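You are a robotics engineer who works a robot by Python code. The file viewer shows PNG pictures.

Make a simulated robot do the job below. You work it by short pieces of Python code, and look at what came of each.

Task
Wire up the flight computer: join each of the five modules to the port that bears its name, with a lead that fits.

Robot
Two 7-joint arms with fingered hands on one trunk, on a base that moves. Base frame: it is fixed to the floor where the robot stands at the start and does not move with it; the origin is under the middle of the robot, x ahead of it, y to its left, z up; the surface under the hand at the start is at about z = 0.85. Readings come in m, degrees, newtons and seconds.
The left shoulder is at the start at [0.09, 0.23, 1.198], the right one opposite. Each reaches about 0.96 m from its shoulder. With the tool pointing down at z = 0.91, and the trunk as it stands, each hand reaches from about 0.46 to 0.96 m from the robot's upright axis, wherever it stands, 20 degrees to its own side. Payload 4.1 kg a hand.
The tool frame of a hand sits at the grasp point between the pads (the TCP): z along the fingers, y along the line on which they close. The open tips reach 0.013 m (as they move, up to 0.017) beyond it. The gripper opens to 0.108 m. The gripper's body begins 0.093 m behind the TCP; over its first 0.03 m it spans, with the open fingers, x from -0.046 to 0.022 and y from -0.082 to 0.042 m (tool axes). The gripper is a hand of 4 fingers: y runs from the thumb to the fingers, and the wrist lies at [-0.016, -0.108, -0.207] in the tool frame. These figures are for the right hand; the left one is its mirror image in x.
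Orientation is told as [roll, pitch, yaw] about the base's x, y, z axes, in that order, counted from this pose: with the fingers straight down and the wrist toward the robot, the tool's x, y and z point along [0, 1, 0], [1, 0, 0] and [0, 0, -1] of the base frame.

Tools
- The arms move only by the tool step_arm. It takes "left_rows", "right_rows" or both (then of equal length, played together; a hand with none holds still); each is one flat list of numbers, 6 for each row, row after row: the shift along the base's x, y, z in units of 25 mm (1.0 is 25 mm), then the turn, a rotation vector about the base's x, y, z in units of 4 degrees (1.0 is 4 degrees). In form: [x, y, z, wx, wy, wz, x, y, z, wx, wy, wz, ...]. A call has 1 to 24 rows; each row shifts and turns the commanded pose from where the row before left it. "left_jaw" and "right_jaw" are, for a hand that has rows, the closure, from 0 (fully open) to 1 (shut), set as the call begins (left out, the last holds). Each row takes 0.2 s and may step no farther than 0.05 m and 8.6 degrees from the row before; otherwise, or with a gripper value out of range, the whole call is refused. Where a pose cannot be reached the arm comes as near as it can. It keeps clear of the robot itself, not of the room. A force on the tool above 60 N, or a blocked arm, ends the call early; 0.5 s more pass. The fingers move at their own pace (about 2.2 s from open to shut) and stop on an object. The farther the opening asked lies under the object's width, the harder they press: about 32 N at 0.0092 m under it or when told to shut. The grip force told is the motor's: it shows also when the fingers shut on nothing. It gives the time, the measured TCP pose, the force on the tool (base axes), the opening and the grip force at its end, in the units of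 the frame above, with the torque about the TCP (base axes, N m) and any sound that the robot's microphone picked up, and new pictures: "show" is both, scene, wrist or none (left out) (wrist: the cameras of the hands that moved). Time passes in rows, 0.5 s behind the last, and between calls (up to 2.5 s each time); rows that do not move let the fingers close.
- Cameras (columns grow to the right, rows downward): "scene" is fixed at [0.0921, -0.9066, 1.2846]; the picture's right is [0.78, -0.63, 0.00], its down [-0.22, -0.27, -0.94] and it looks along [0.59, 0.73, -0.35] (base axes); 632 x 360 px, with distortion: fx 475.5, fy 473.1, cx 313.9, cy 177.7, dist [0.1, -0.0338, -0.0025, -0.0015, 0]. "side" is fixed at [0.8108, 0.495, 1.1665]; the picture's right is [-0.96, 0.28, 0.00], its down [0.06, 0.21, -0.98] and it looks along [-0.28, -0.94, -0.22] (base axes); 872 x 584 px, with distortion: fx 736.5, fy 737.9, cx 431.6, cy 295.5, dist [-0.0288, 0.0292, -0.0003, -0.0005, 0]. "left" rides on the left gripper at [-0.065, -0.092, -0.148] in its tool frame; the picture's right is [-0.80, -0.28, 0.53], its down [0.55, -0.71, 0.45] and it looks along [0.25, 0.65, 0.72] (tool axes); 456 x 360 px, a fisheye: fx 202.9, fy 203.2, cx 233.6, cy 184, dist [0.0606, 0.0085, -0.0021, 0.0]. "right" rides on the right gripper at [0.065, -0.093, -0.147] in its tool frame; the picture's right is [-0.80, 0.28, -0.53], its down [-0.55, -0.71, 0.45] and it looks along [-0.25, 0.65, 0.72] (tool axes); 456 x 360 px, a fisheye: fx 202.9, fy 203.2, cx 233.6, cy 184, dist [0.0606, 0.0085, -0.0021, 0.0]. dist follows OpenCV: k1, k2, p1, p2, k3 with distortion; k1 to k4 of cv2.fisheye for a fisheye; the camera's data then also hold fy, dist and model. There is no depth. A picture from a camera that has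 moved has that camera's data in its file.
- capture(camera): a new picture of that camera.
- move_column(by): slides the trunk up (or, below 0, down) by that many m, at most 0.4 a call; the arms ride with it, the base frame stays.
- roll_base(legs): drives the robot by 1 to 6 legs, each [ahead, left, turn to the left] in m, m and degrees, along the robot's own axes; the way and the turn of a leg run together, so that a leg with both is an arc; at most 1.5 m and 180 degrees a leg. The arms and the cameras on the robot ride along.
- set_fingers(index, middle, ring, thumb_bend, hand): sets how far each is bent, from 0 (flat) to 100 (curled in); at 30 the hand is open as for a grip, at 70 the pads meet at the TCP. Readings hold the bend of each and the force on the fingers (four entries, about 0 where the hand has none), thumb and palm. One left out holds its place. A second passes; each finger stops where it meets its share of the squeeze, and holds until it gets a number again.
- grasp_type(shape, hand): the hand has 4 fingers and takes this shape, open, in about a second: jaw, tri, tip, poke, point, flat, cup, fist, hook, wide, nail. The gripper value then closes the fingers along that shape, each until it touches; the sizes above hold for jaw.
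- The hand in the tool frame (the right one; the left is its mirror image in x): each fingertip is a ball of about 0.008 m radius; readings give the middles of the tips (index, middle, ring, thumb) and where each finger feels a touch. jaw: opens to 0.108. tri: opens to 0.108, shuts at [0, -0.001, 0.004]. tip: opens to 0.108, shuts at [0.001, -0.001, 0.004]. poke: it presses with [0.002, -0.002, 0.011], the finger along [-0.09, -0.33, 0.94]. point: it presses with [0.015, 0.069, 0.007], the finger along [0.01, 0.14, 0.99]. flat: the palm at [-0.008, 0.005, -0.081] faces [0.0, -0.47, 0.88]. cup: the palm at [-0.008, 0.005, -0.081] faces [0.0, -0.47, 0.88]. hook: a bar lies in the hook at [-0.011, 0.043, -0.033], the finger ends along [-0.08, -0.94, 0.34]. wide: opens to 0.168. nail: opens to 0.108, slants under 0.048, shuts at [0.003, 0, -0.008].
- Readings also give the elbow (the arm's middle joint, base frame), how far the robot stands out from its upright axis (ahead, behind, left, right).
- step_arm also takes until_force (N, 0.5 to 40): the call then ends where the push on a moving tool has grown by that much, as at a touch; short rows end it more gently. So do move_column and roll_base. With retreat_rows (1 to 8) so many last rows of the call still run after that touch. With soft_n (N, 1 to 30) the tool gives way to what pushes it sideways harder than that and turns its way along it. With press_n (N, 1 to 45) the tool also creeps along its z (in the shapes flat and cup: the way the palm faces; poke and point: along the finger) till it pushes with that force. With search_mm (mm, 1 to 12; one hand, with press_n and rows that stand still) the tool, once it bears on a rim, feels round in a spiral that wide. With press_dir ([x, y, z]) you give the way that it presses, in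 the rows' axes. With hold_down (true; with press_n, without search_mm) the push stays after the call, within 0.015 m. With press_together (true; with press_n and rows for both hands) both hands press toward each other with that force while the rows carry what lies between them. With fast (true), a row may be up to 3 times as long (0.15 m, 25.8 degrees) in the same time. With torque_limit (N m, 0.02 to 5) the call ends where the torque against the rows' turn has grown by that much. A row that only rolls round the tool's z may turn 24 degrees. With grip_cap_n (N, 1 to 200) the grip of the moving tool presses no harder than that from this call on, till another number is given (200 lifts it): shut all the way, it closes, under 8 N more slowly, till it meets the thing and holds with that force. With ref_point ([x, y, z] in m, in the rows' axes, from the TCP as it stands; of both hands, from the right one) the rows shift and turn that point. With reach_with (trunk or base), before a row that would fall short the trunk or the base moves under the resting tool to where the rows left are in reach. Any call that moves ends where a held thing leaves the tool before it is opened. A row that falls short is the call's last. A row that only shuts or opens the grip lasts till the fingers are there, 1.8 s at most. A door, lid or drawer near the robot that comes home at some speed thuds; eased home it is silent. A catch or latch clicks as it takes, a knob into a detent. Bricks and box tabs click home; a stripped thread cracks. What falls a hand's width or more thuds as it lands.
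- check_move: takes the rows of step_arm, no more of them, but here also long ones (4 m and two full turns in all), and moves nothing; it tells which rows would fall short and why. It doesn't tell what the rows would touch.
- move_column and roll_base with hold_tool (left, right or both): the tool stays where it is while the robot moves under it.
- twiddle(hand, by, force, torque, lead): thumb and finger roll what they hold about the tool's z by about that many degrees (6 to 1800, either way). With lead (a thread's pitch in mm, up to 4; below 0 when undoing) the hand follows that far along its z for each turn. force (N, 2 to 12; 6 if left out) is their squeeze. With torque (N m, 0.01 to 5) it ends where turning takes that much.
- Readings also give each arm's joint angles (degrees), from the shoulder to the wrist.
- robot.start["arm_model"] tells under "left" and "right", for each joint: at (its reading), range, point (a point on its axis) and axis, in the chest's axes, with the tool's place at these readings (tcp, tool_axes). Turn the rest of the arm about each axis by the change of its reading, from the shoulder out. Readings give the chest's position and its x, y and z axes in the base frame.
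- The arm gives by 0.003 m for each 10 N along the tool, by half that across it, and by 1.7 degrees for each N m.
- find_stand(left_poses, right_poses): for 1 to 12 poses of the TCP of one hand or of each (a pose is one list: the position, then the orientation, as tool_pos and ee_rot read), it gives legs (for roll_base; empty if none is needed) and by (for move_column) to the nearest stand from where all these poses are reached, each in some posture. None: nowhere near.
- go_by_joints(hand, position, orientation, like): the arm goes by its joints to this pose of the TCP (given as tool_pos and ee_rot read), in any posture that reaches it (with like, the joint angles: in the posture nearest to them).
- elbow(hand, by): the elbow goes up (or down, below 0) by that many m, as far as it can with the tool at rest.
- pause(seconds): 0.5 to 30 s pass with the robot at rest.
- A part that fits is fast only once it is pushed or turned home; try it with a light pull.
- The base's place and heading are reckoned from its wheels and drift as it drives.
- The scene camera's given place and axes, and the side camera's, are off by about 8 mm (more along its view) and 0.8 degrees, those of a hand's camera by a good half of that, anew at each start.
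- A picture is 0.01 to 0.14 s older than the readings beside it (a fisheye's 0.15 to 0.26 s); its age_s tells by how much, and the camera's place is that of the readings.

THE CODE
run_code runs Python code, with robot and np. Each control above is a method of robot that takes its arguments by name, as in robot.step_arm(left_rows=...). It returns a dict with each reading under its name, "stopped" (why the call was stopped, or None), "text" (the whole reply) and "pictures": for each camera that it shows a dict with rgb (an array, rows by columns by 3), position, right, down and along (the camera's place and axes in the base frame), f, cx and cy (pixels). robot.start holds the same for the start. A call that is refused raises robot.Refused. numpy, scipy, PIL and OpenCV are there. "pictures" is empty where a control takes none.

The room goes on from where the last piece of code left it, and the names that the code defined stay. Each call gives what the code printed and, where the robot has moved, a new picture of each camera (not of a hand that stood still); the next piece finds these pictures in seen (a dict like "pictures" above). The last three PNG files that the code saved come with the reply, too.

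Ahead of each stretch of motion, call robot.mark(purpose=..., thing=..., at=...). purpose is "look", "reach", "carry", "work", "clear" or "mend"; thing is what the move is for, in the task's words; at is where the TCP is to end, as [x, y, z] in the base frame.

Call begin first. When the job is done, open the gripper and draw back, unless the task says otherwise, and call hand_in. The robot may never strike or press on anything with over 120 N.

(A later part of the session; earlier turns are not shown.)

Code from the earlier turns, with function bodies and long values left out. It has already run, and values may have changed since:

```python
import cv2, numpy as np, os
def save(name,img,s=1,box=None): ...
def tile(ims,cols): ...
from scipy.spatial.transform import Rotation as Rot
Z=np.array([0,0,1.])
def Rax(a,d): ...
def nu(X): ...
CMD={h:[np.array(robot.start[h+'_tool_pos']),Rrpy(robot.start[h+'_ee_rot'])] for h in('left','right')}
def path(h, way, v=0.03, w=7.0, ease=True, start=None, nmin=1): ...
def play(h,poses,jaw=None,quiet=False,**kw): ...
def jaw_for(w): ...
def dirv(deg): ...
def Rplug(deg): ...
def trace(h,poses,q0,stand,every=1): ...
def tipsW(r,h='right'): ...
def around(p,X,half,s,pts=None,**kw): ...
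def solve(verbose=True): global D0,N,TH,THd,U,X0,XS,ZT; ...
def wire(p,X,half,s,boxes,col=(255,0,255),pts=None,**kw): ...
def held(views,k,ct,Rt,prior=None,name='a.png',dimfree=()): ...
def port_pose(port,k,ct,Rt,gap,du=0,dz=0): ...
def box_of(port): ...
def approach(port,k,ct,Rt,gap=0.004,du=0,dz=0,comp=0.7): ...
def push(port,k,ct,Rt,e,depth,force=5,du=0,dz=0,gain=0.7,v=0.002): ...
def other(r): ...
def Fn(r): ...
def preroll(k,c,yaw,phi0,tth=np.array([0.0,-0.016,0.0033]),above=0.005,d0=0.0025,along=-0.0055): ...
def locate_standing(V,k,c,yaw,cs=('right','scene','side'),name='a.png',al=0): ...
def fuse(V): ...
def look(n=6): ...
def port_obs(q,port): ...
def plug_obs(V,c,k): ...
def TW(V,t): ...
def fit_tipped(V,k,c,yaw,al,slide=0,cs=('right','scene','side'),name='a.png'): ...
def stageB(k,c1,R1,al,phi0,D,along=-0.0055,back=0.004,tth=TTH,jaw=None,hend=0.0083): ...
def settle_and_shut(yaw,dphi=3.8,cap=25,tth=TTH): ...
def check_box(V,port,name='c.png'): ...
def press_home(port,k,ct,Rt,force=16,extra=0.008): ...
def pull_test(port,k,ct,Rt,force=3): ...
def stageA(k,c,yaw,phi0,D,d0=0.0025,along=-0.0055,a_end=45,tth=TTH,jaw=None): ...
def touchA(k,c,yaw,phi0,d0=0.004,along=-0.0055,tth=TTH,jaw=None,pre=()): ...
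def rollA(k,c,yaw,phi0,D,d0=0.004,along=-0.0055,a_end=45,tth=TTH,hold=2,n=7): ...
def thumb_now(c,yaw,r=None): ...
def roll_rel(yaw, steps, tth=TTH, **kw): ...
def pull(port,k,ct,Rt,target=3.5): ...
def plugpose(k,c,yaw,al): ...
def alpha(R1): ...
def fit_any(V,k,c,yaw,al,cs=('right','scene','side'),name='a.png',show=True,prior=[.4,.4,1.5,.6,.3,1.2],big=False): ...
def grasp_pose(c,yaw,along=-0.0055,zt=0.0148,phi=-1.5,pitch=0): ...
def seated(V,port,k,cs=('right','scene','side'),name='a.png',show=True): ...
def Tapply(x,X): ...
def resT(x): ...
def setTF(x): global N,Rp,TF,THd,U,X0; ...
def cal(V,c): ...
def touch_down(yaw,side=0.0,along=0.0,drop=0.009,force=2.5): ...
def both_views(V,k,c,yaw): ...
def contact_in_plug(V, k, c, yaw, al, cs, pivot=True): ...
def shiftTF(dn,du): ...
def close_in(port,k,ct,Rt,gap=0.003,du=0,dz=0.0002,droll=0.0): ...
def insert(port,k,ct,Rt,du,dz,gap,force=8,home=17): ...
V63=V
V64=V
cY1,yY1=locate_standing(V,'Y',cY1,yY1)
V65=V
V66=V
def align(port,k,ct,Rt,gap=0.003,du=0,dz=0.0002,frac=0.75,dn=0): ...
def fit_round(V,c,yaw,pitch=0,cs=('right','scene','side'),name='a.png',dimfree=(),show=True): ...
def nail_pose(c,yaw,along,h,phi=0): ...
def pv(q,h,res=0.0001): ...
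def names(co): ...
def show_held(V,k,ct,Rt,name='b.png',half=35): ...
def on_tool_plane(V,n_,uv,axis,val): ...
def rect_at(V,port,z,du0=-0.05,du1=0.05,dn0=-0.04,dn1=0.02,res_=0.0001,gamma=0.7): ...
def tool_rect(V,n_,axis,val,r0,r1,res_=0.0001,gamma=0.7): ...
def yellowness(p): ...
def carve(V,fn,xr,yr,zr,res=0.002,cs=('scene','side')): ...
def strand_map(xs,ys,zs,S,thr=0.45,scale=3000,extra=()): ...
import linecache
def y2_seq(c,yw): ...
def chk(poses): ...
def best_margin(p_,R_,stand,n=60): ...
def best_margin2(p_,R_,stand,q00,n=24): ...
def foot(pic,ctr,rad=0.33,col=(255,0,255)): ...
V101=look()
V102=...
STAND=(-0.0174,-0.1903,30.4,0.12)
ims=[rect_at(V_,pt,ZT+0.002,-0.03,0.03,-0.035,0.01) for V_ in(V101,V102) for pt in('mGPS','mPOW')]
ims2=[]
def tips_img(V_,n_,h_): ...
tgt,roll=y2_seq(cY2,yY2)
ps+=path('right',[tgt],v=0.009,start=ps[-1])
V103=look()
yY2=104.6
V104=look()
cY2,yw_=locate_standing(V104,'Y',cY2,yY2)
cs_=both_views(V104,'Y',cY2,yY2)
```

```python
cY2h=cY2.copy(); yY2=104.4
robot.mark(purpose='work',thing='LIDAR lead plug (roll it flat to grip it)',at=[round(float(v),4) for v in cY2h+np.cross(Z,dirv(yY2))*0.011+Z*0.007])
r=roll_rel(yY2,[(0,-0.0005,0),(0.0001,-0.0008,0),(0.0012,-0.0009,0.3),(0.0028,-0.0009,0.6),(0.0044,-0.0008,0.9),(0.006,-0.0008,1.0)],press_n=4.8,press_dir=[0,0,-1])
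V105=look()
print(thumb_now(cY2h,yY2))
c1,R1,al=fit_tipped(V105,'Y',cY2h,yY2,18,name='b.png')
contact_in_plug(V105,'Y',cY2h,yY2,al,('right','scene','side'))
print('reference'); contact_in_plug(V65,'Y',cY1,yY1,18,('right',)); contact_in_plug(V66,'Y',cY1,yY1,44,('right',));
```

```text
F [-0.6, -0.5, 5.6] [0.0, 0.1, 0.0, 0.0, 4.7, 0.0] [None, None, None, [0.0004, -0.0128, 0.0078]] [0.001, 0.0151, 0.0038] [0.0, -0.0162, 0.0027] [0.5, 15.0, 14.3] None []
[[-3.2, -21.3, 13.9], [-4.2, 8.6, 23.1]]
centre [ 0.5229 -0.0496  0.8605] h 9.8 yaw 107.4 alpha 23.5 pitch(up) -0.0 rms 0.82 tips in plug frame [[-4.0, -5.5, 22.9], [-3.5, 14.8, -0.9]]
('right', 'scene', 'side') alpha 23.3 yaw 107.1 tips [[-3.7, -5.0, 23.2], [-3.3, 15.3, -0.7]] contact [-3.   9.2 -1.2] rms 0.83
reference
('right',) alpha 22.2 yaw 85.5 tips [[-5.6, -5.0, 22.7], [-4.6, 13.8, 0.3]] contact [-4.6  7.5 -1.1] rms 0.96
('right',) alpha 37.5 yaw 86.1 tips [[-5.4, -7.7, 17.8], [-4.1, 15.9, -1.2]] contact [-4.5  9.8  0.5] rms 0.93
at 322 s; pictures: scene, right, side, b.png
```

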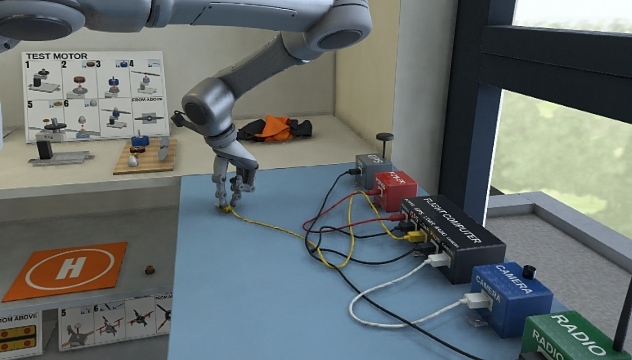

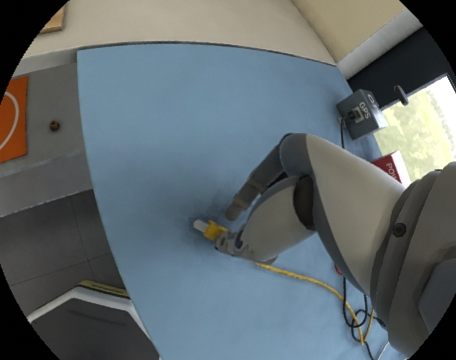

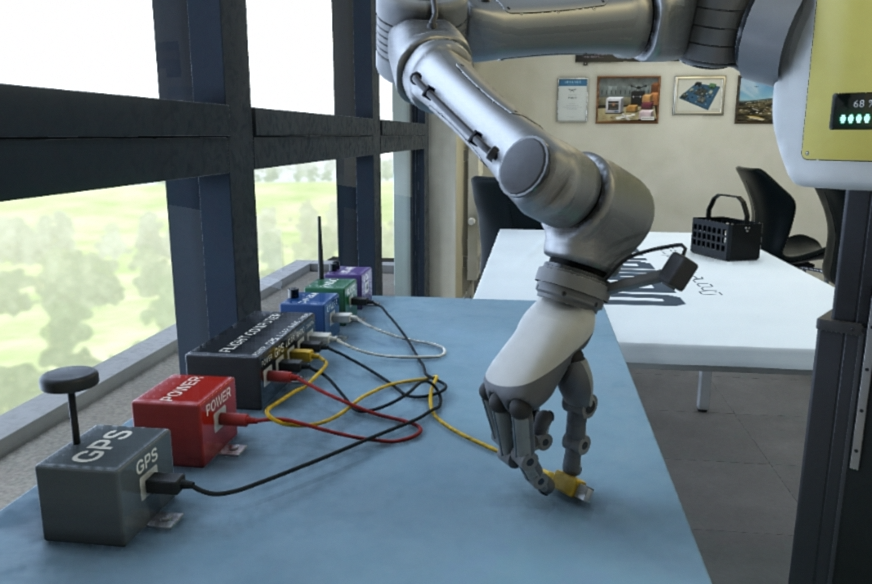

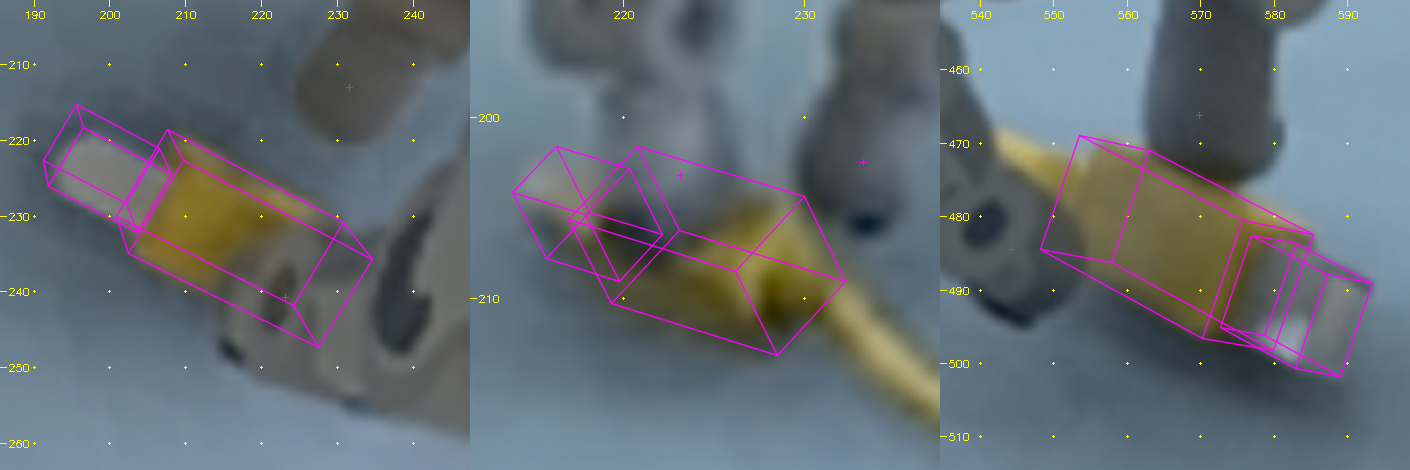

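```python
yY2=105.3
r=roll_rel(yY2,[(0.0015,-0.0002,-0.9),(0.003,-0.0004,-1.8),(0.0045,-0.0007,-2.7),(0.006,-0.0011,-3.6),(0.0072,-0.0016,-4.4)],press_n=5,press_dir=[0,0,-1])
V106=look()
print(thumb_now(cY2h,yY2))
c1,R1,al=fit_tipped(V106,'Y',cY2h,106,44,name='b.png')
contact_in_plug(V106,'Y',cY2h,106,al,('right','scene','side'));
```

```text
F [-2.2, -1.0, 4.5] [0.0, 0.0, 0.0, 0.0, 4.1, 0.1] [None, None, None, [-0.0002, -0.0097, 0.0071]] [0.001, 0.0151, 0.0038] [0.0, -0.0154, 0.0025] [0.1, 10.6, 14.4] None []
[[-3.6, -13.4, 13.5], [-4.1, 16.4, 20.4]]
centre [ 0.5186 -0.051   0.8605] h 9.9 yaw 106.1 alpha 44.6 pitch(up) -0.4 rms 0.79 tips in plug frame [[-3.3, -11.4, 16.7], [-3.5, 14.4, 0.3]]
('right', 'scene', 'side') alpha 44.8 yaw 106.0 tips [[-3.4, -11.5, 16.7], [-3.5, 14.4, 0.5]] contact [-3.9  7.1 -0.1] rms 0.80
at 323 s; pictures: scene, right, side, b.png
```

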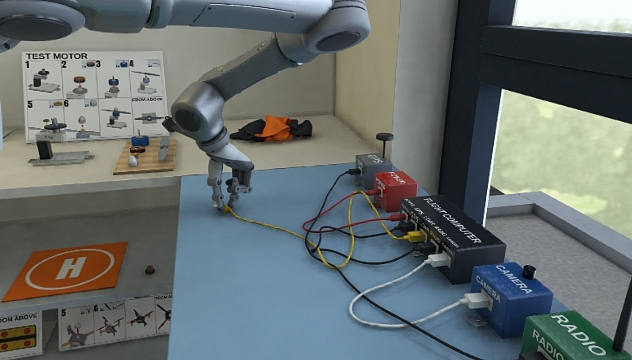

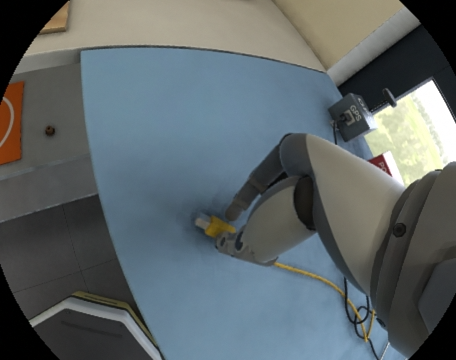

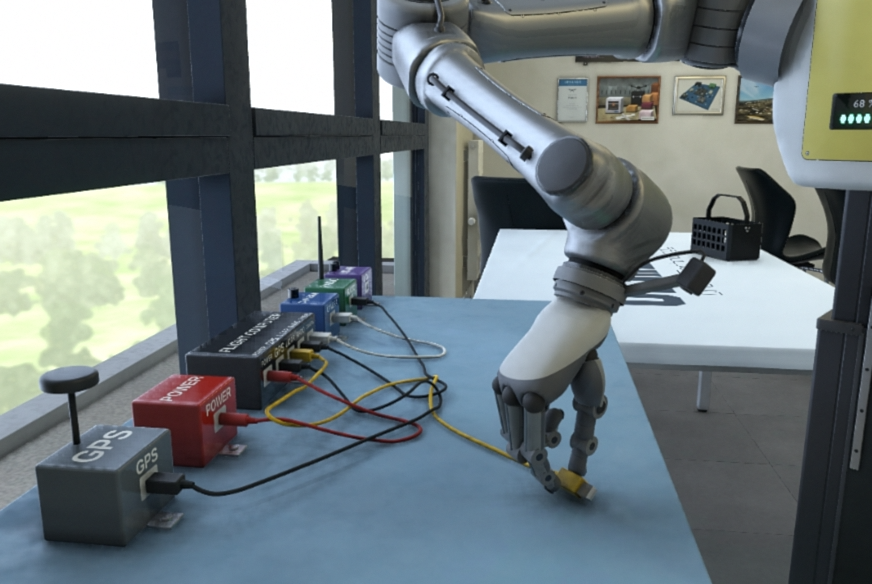

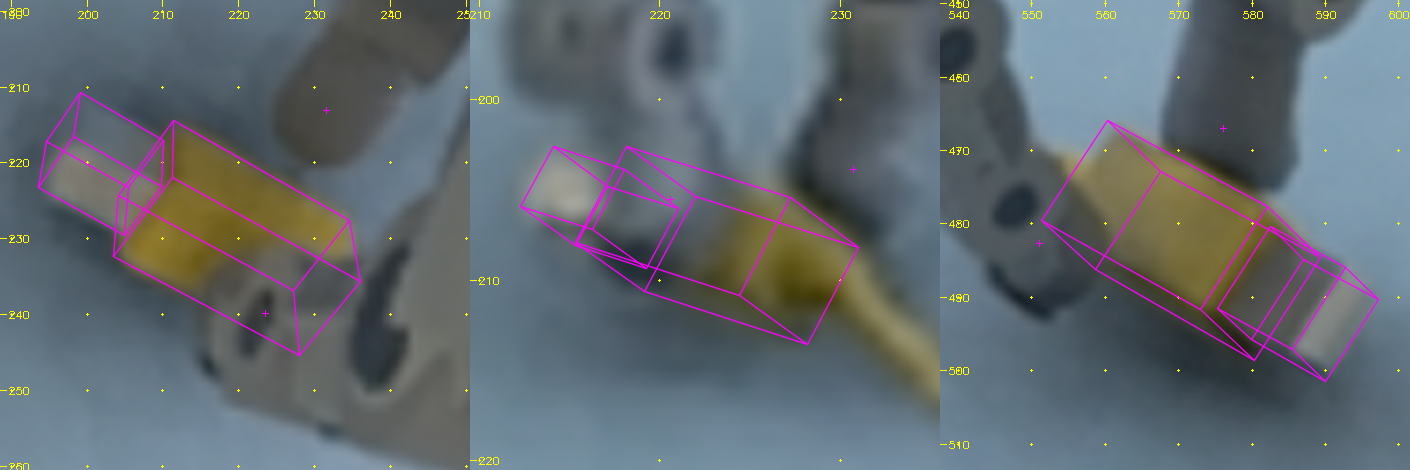

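```python
cQ,yq=stageB('Y',c1,R1,al,10.6,0.0302,along=-0.0045,back=0.0035)
V107=look()
c2,R2,al2=fit_any(V107,'Y',cQ+np.cross(Z,dirv(yq))*0.011,yq,85)
```

```text
d now 5.8 now minus plan [ 0.3 -0.7 -0.6] off [-0.6  0.4  0.2]
[[12.9, 19.4, 10.6], [14.0, 18.5, 10.6], [15.1, 17.5, 10.6], [16.3, 16.1, 8.8], [17.4, 14.4, 5.4], [18.3, 12.4, 1.6], [19.1, 10.3, -2.6], [19.1, 8.3, -6.0]]
t 325.1 stopped None | pos [0.517, -0.0545, 0.8649] nu [ 0.491  -0.1709  0.8649] rot [0.1, -5.9, 16.3] | err mm [-0.6  1.4  1.4]
   F [-0.2, -0.6, 3.1] T [-0.01, 0.05, 0.02] w 0.0123 grip 0.1 ff [1.4, 0.0, 0.0, 0.0, 4.6, 0.0] tips [[-0.0006, 0.0148, 0.0055], [-0.0087, -0.0034, -0.0509], [-0.0271, -0.0077, -0.0602], [0.0, -0.0149, 0.0031]] q [72.1, 46.3, -98.0, 118.3, -153.9, 82.7, -62.2]
   extra {'right_touch': [[0.0014, 0.009, 0.0035], None, None, [0.0028, -0.0146, 0.0101]], "right joints allow a turn about the tool's z of": [320.0, -140.0]}
[[0.0014, 0.009, 0.0035], None, None, [0.0028, -0.0146, 0.0101]]
centre [ 0.5174 -0.0508  0.8573] h 6.7 (on table 6.8) yaw 104.7 alpha 91.7 pitch 0.5 rms 0.78 tips in plug [[-3.7, -14.3, 3.7], [-3.9, 15.5, 3.9]]
at 325 s; pictures: scene, right, side, a.png
```

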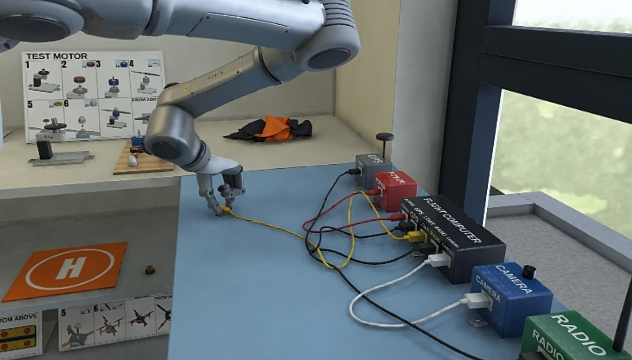

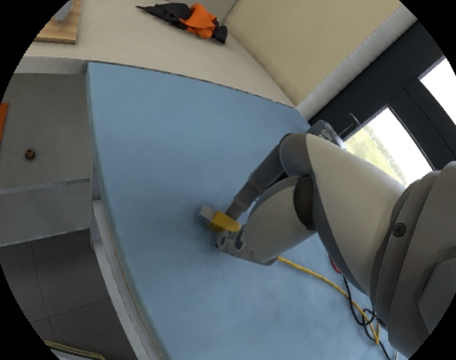

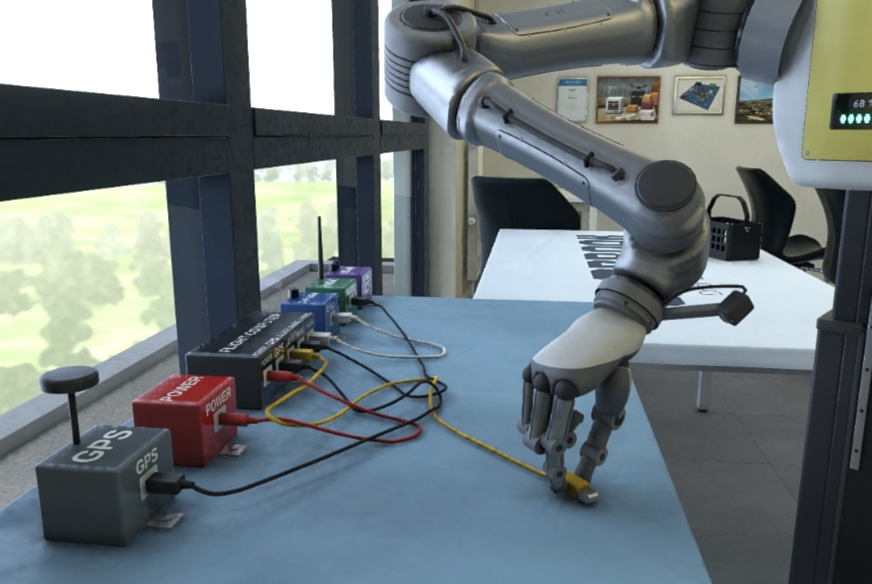

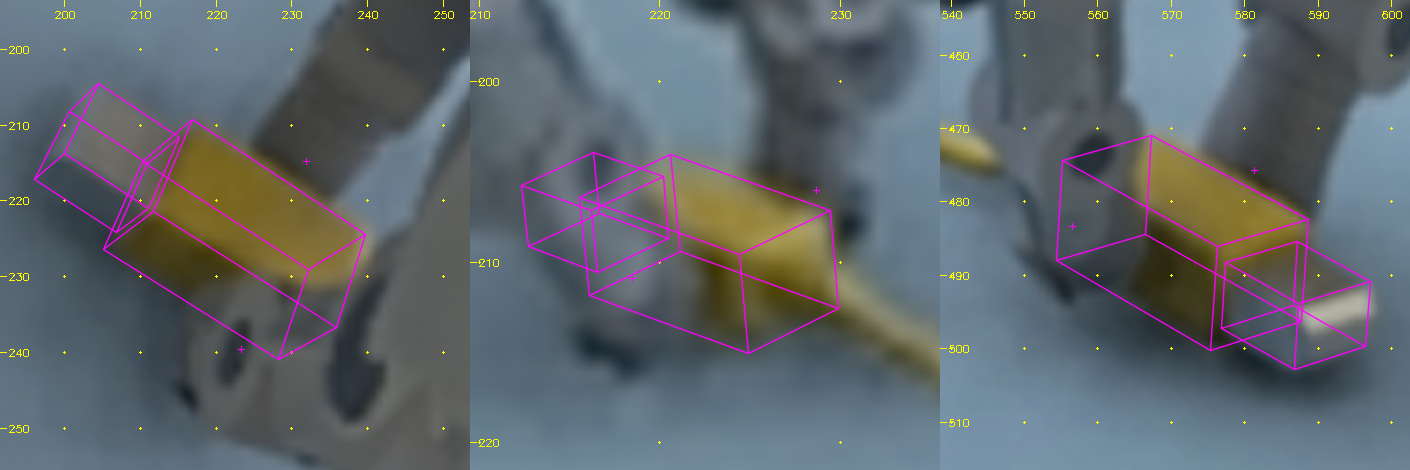

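```python
robot.mark(purpose='reach',thing='LIDAR lead plug',at=[round(float(v),4) for v in CMD['right'][0]])
r=settle_and_shut(yq,dphi=2.6)
V108=look()
ct,Rt=held([(V108,('right','scene','side'))],'Y',np.array([0.0045,0,0.0068]),Rot.from_euler('xyz',[3,0,0],degrees=True).as_matrix())
show_held(V108,'Y',ct,Rt)
p,R=CMD['right']
RH=lambda h_,ph=-2:Rax(dirv(h_),ph)@Rplug(h_)
way1=[(p+Z*0.035+np.array([0.006,-0.008,0]),RH(98,0)),(np.array([0.575,-0.16,0.955]),RH(55,0)),(np.array([0.60,-0.34,0.985]),RH(5)),(np.array([0.555,-0.52,0.955]),RH(-30))]
ps1=path('right',way1,v=0.032,w=7.5); print(len(ps1))
g2=port_pose('mLID','Y',ct,Rt,0.008,dz=0.001)
q_=trace('right',ps1+path('right',[(np.array([0.48,-0.72,0.925]),RH(-30)),port_pose('mLID','Y',ct,Rt,0.03,du=0.03,dz=0.01),g2],start=ps1[-1]),V108['r']['right_joint angles'],STAND,every=3)
```

```text
settled F [0.0, -0.7, 4.8] [1.5, 0.0, 0.0, 0.1, 6.4, 0.1] [[0.0015, 0.0082, 0.0037], None, None, [0.003, -0.0161, 0.0104]]
shut 0.0123 24.8 [22.9, 0.0, 0.1, 0.0, 25.0, 0.0] [[0.0025, 0.0089, 0.0046], None, None, [0.0006, -0.0075, 0.0038]]
in tool: centre [4.5 1.2 7.1] rot xyz [ 1.3 -0.5 -1.7] tip [30.4  0.5  7.4] sd [0.11 0.16 0.15 0.23 0.18 0.16] rms 0.75 
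21
0 [ 0.521 -0.06   0.879] [ 0. -2. 12.] [  78.   47. -101.  115. -144.   78.  -60.] e0 m20 elbow [ 0.41 -0.6   1.28]
3 [ 0.545 -0.103  0.922] [  0.   0. -10.] [  83.   51. -101.  115. -130.   84.  -49.] e0 m29 elbow [ 0.4  -0.61  1.32]
6 [ 0.572 -0.153  0.951] [  0.   0. -32.] [  87.   56. -104.  112. -118.   88.  -38.] e0 m27 elbow [ 0.39 -0.63  1.35]
9 [ 0.585 -0.23   0.967] [ -0.  -1. -54.] [  88.   63. -107.  110. -109.   91.  -28.] e0 m24 elbow [ 0.36 -0.67  1.37]
12 [ 0.596 -0.311  0.98 ] [ -0.  -2. -77.] [  87.   72. -108.  107. -101.   93.  -21.] e0 m22 elbow [ 0.31 -0.71  1.37]
15 [ 0.585 -0.398  0.975] [  0.  -2. -96.] [  81.   83. -107.  105.  -97.   94.  -15.] e0 m21 elbow [ 0.25 -0.75  1.37]
18 [ 0.563 -0.49   0.96 ] [   0.   -2. -114.] [  71.   93. -103.  103.  -94.   91.  -12.] e0 m24 elbow [ 0.18 -0.78  1.37]
21 [ 0.549 -0.535  0.953] [   0.   -2. -120.] [ 62.  98. -97. 101. -93.  90. -13.] e0 m25 elbow [ 0.15 -0.79  1.37]
24 [ 0.519 -0.617  0.94 ] [   0.   -2. -120.] [ 50. 106. -93. 102. -96.  82. -20.] e0 m33 elbow [ 0.1  -0.8   1.38]
27 [ 0.488 -0.699  0.928] [   0.   -2. -120.] [ 36. 111. -90.  99. -96.  70. -27.] e0 m36 elbow [ 0.06 -0.79  1.4 ]
30 [ 0.471 -0.784  0.912] [   0.   -2. -118.] [ 23. 112. -89.  91. -93.  56. -37.] e0 m35 elbow [ 0.06 -0.79  1.41]
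33 [ 0.488 -0.819  0.895] [   1.   -1. -117.] [ 16. 109. -84.  82. -89.  53. -44.] e0 m38 elbow [ 0.06 -0.8   1.39]
at 328 s; pictures: scene, side, a.png, b.png
```

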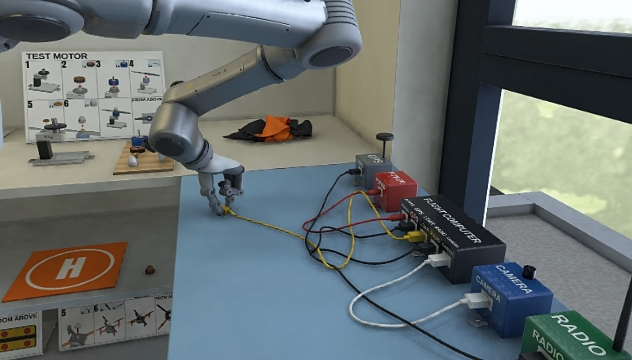

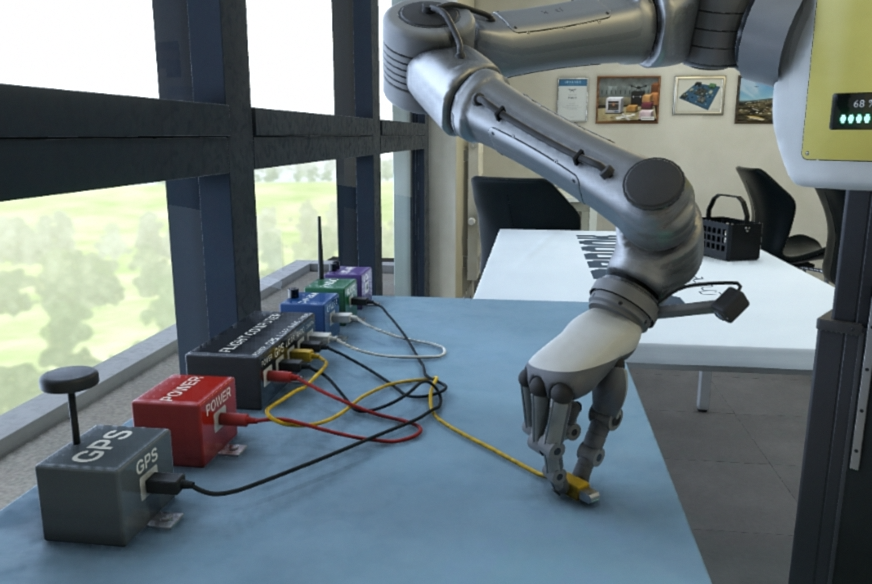

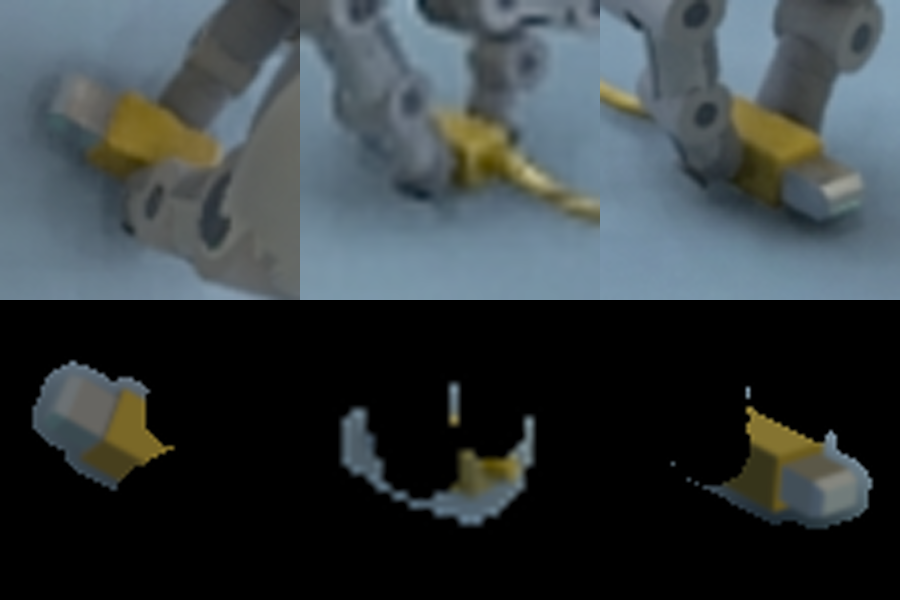

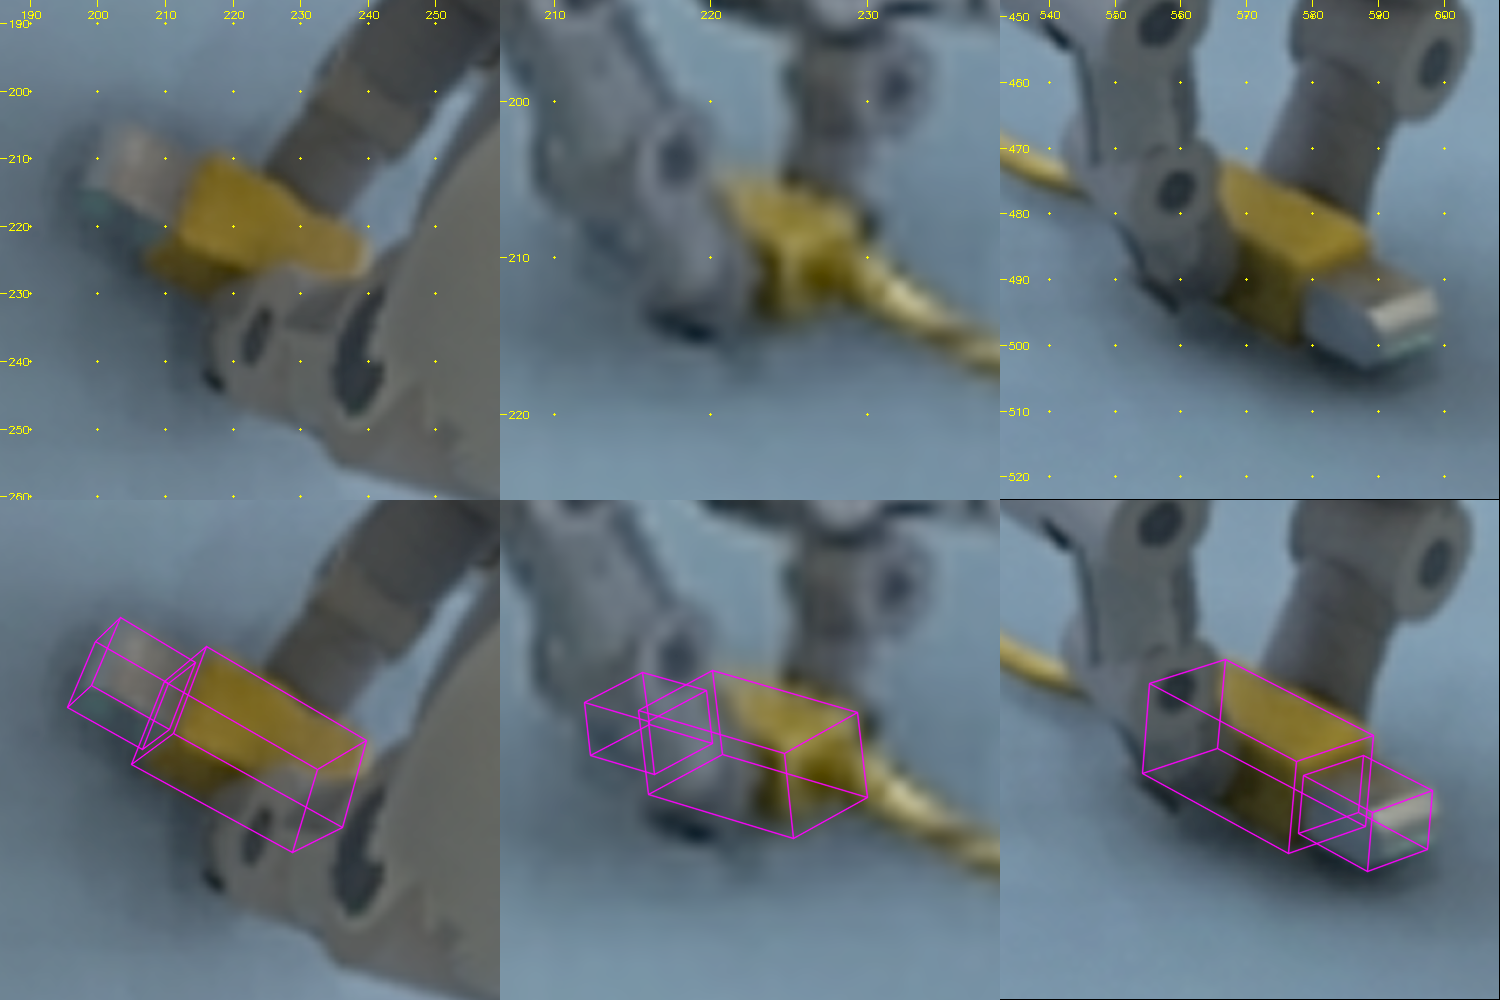

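```python
ctY,RtY=ct.copy(),Rt.copy()
robot.mark(purpose='carry',thing='LIDAR lead plug to the LIDAR module port',at=[round(float(v),4) for v in g2[0]])
way1[-1]=(np.array([0.545,-0.555,0.95]),RH(-30))
ps1=path('right',way1,v=0.032,w=7.5); print(len(ps1))
r=play('right',ps1)
V109=look()
def tangle(V,name='a.png'):
    a_=wire(cal(V,'scene'),np.array([0.62,-0.37,ZT]),110,4,[],gamma=0.8,step=0); b_=wire(cal(V,'side'),np.array([0.63,-0.37,ZT+0.01]),110,4,[],gamma=0.8,step=0)
    save(name,tile([a_,b_],2))
tangle(V109)
```

```text
23
t 332.8 stopped None | pos [0.5454, -0.5537, 0.9488] nu [0.7293 0.2687 0.9488] rot [0.1, -1.9, -120.0] | err mm [ 0.4  1.3 -1.2]
   F [-0.8, 0.3, 0.1] T [0.02, -0.02, -0.06] w 0.0121 grip 25.0 ff [22.6, 0.1, 0.0, 0.0, 23.0, 0.0] tips [[0.0021, 0.0131, 0.0035], [-0.0087, -0.002, -0.0631], [-0.0291, -0.0045, -0.0705], [0.0005, -0.0128, 0.0028]] q [49.1, 100.8, -84.6, 102.7, -95.0, 89.1, -14.3]
   extra {'right_touch': [[0.0017, 0.0092, 0.0039], None, None, [0.0013, -0.0073, 0.003]], "right joints allow a turn about the tool's z of": [190.0, -230.0]}
at 333 s; pictures: scene, right, side, a.png
```

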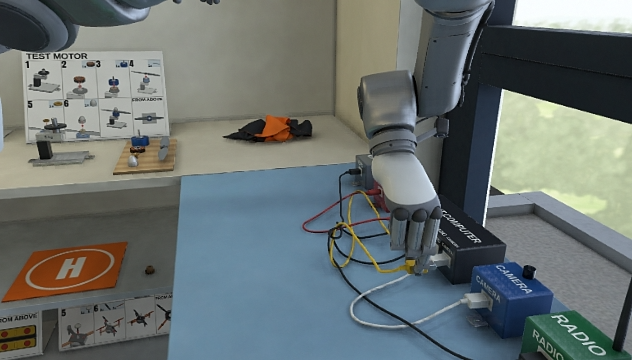

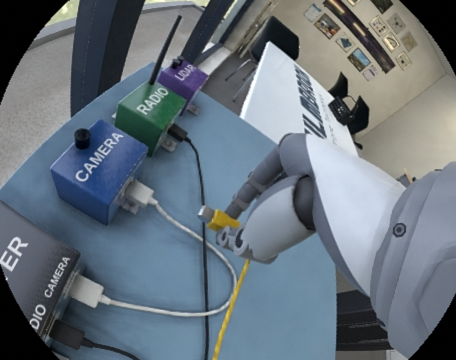

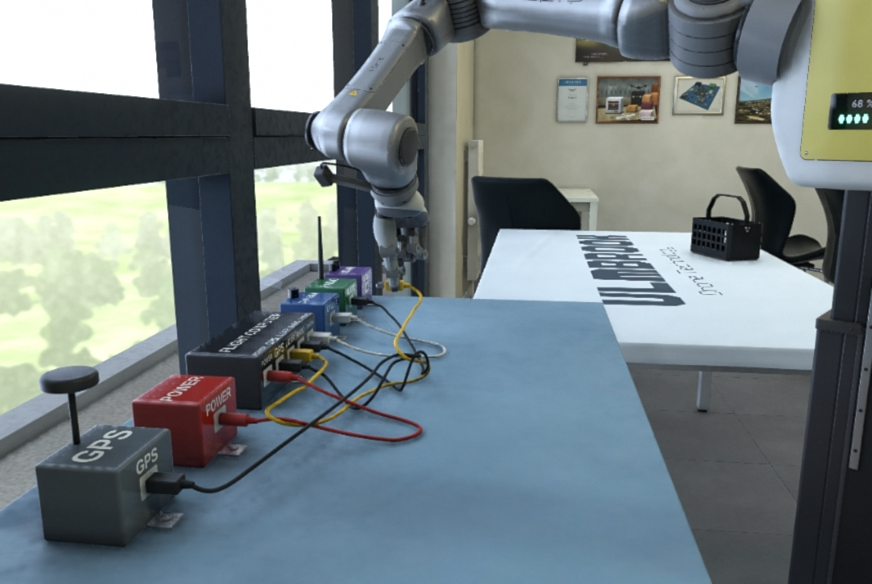

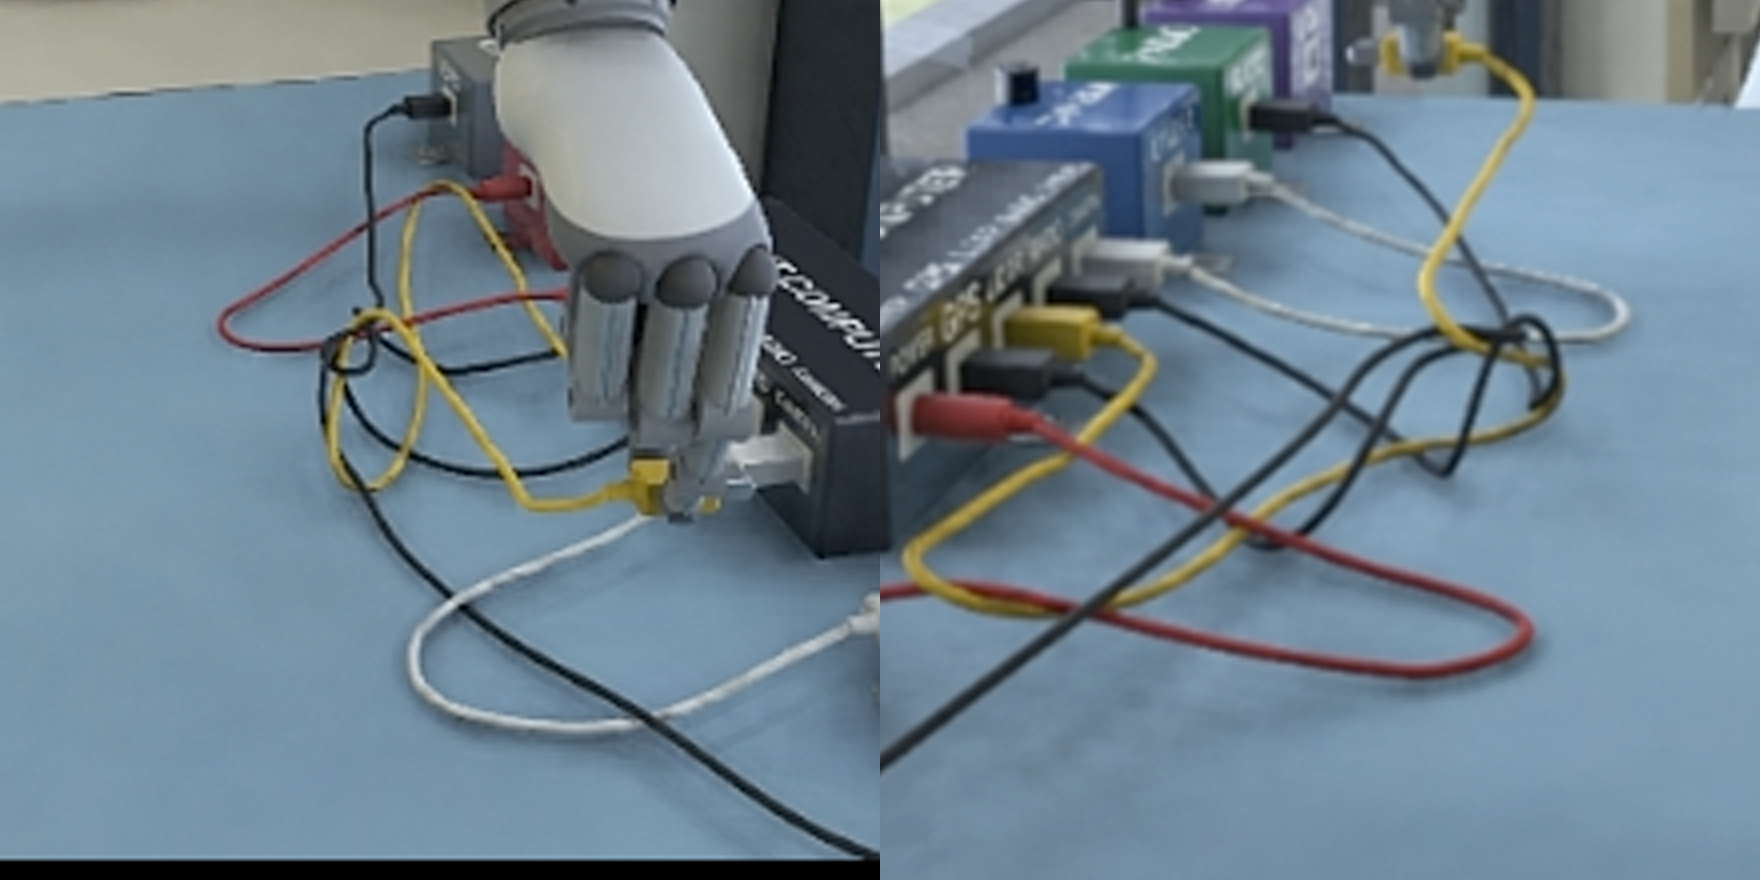

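```python
w2=(np.array([0.50,-0.685,0.932]),RH(-32))
r=play('right',path('right',[w2],v=0.012,ease=False),until_force=4)
V110=look(); tangle(V110)
```

```text
t 338.9 stopped None | pos [0.4979, -0.6849, 0.9307] nu [0.7422 0.4076 0.9307] rot [0.0, -2.0, -122.2] | err mm [-2.1  0.1 -1.3]
   F [0.5, 0.6, -0.6] T [-0.01, -0.03, -0.04] w 0.0121 grip 24.9 ff [23.2, 0.0, 0.0, 0.0, 24.1, 0.0] tips [[0.0004, 0.0124, 0.0027], [-0.0086, -0.003, -0.0625], [-0.0291, -0.0045, -0.0705], [0.0005, -0.0128, 0.0028]] q [38.4, 110.7, -90.5, 99.1, -94.8, 72.1, -25.0]
   extra {'right_touch': [[0.0006, 0.0094, 0.0038], None, None, [-0.0007, -0.0075, 0.0027]], "right joints allow a turn about the tool's z of": [210.0, -180.0]}
at 339 s; pictures: scene, right, side, a.png
```

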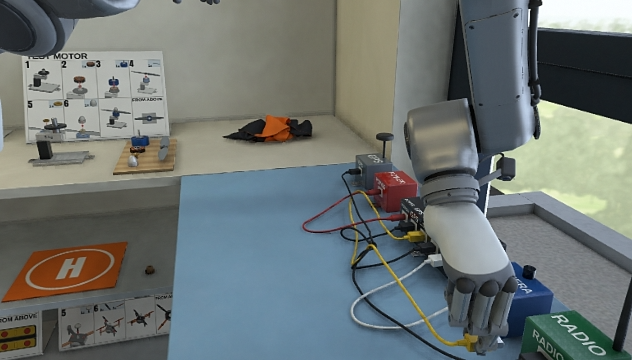

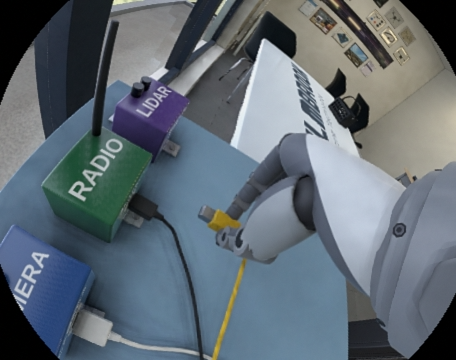

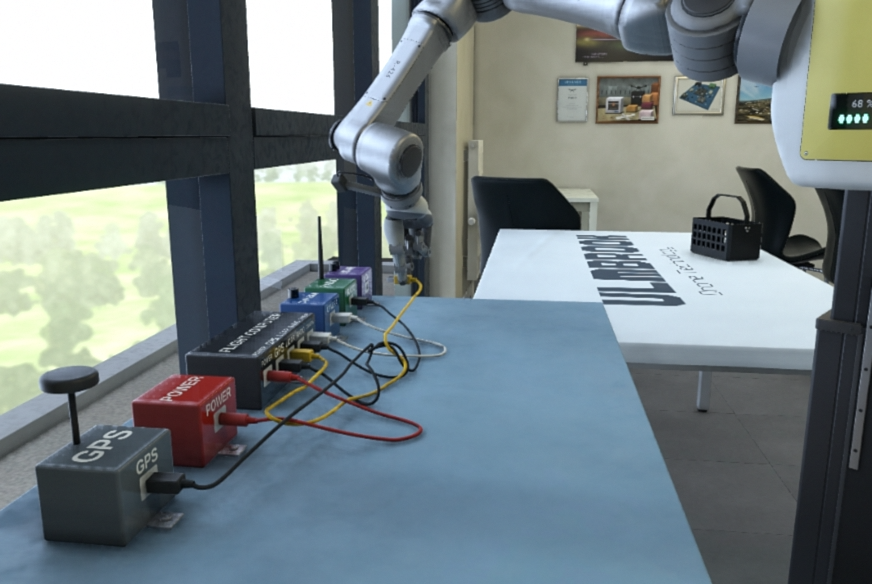

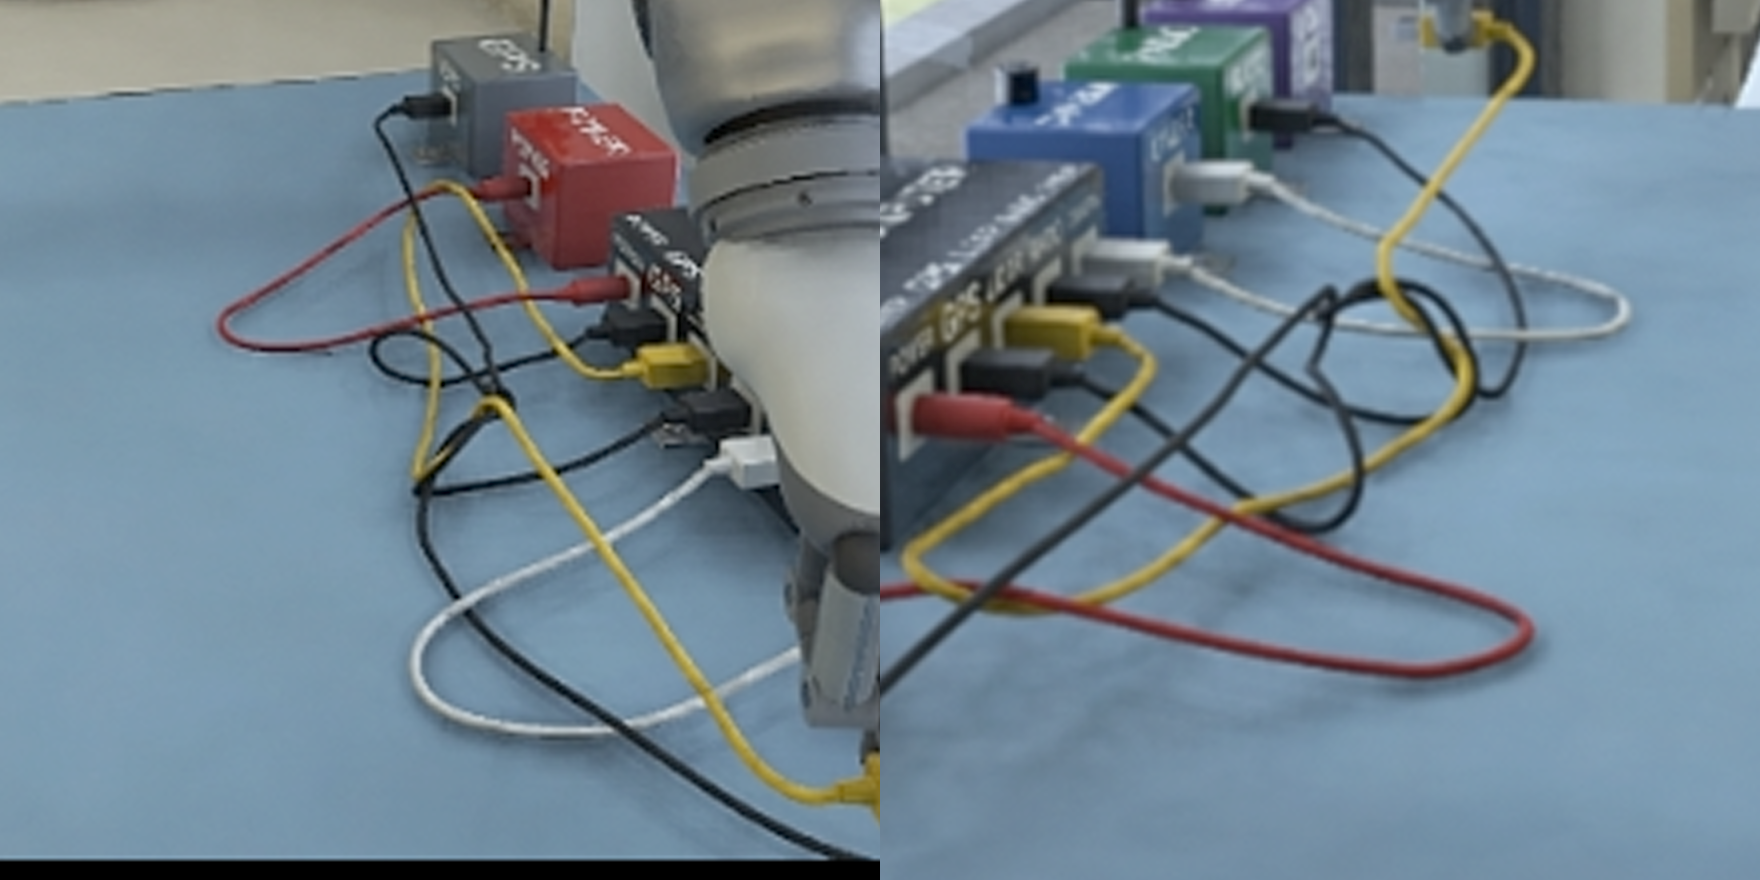

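```python
g1=port_pose('mLID','Y',ct,Rt,0.030,du=0.002,dz=0.016); print(g1[0],nu(g1[0]))
r=play('right',path('right',[g1],v=0.011,ease=False),until_force=4)
V111=look(); tangle(V111)
```

```text
[ 0.4752 -0.8076  0.9081] [0.7739 0.5283 0.9081]
t 345.0 stopped None | pos [0.4743, -0.8063, 0.9068] nu [0.7726 0.5275 0.9068] rot [0.3, -1.4, -117.0] | err mm [-0.9  1.3 -1.3]
   F [0.1, 1.9, 0.0] T [0.02, -0.03, -0.02] w 0.0122 grip 24.9 ff [23.1, 0.0, 0.0, 0.0, 23.9, 0.0] tips [[0.0004, 0.0124, 0.0027], [-0.0086, -0.003, -0.0625], [-0.0291, -0.0045, -0.0705], [0.0007, -0.013, 0.0031]] q [28.9, 112.1, -98.1, 87.6, -91.9, 51.9, -40.7]
   extra {'right_touch': [[0.0014, 0.0086, 0.0026], None, None, [0.0006, -0.0072, 0.0029]], "right joints allow a turn about the tool's z of": [270.0, -70.0]}
at 345 s; pictures: scene, right, side, a.png
```

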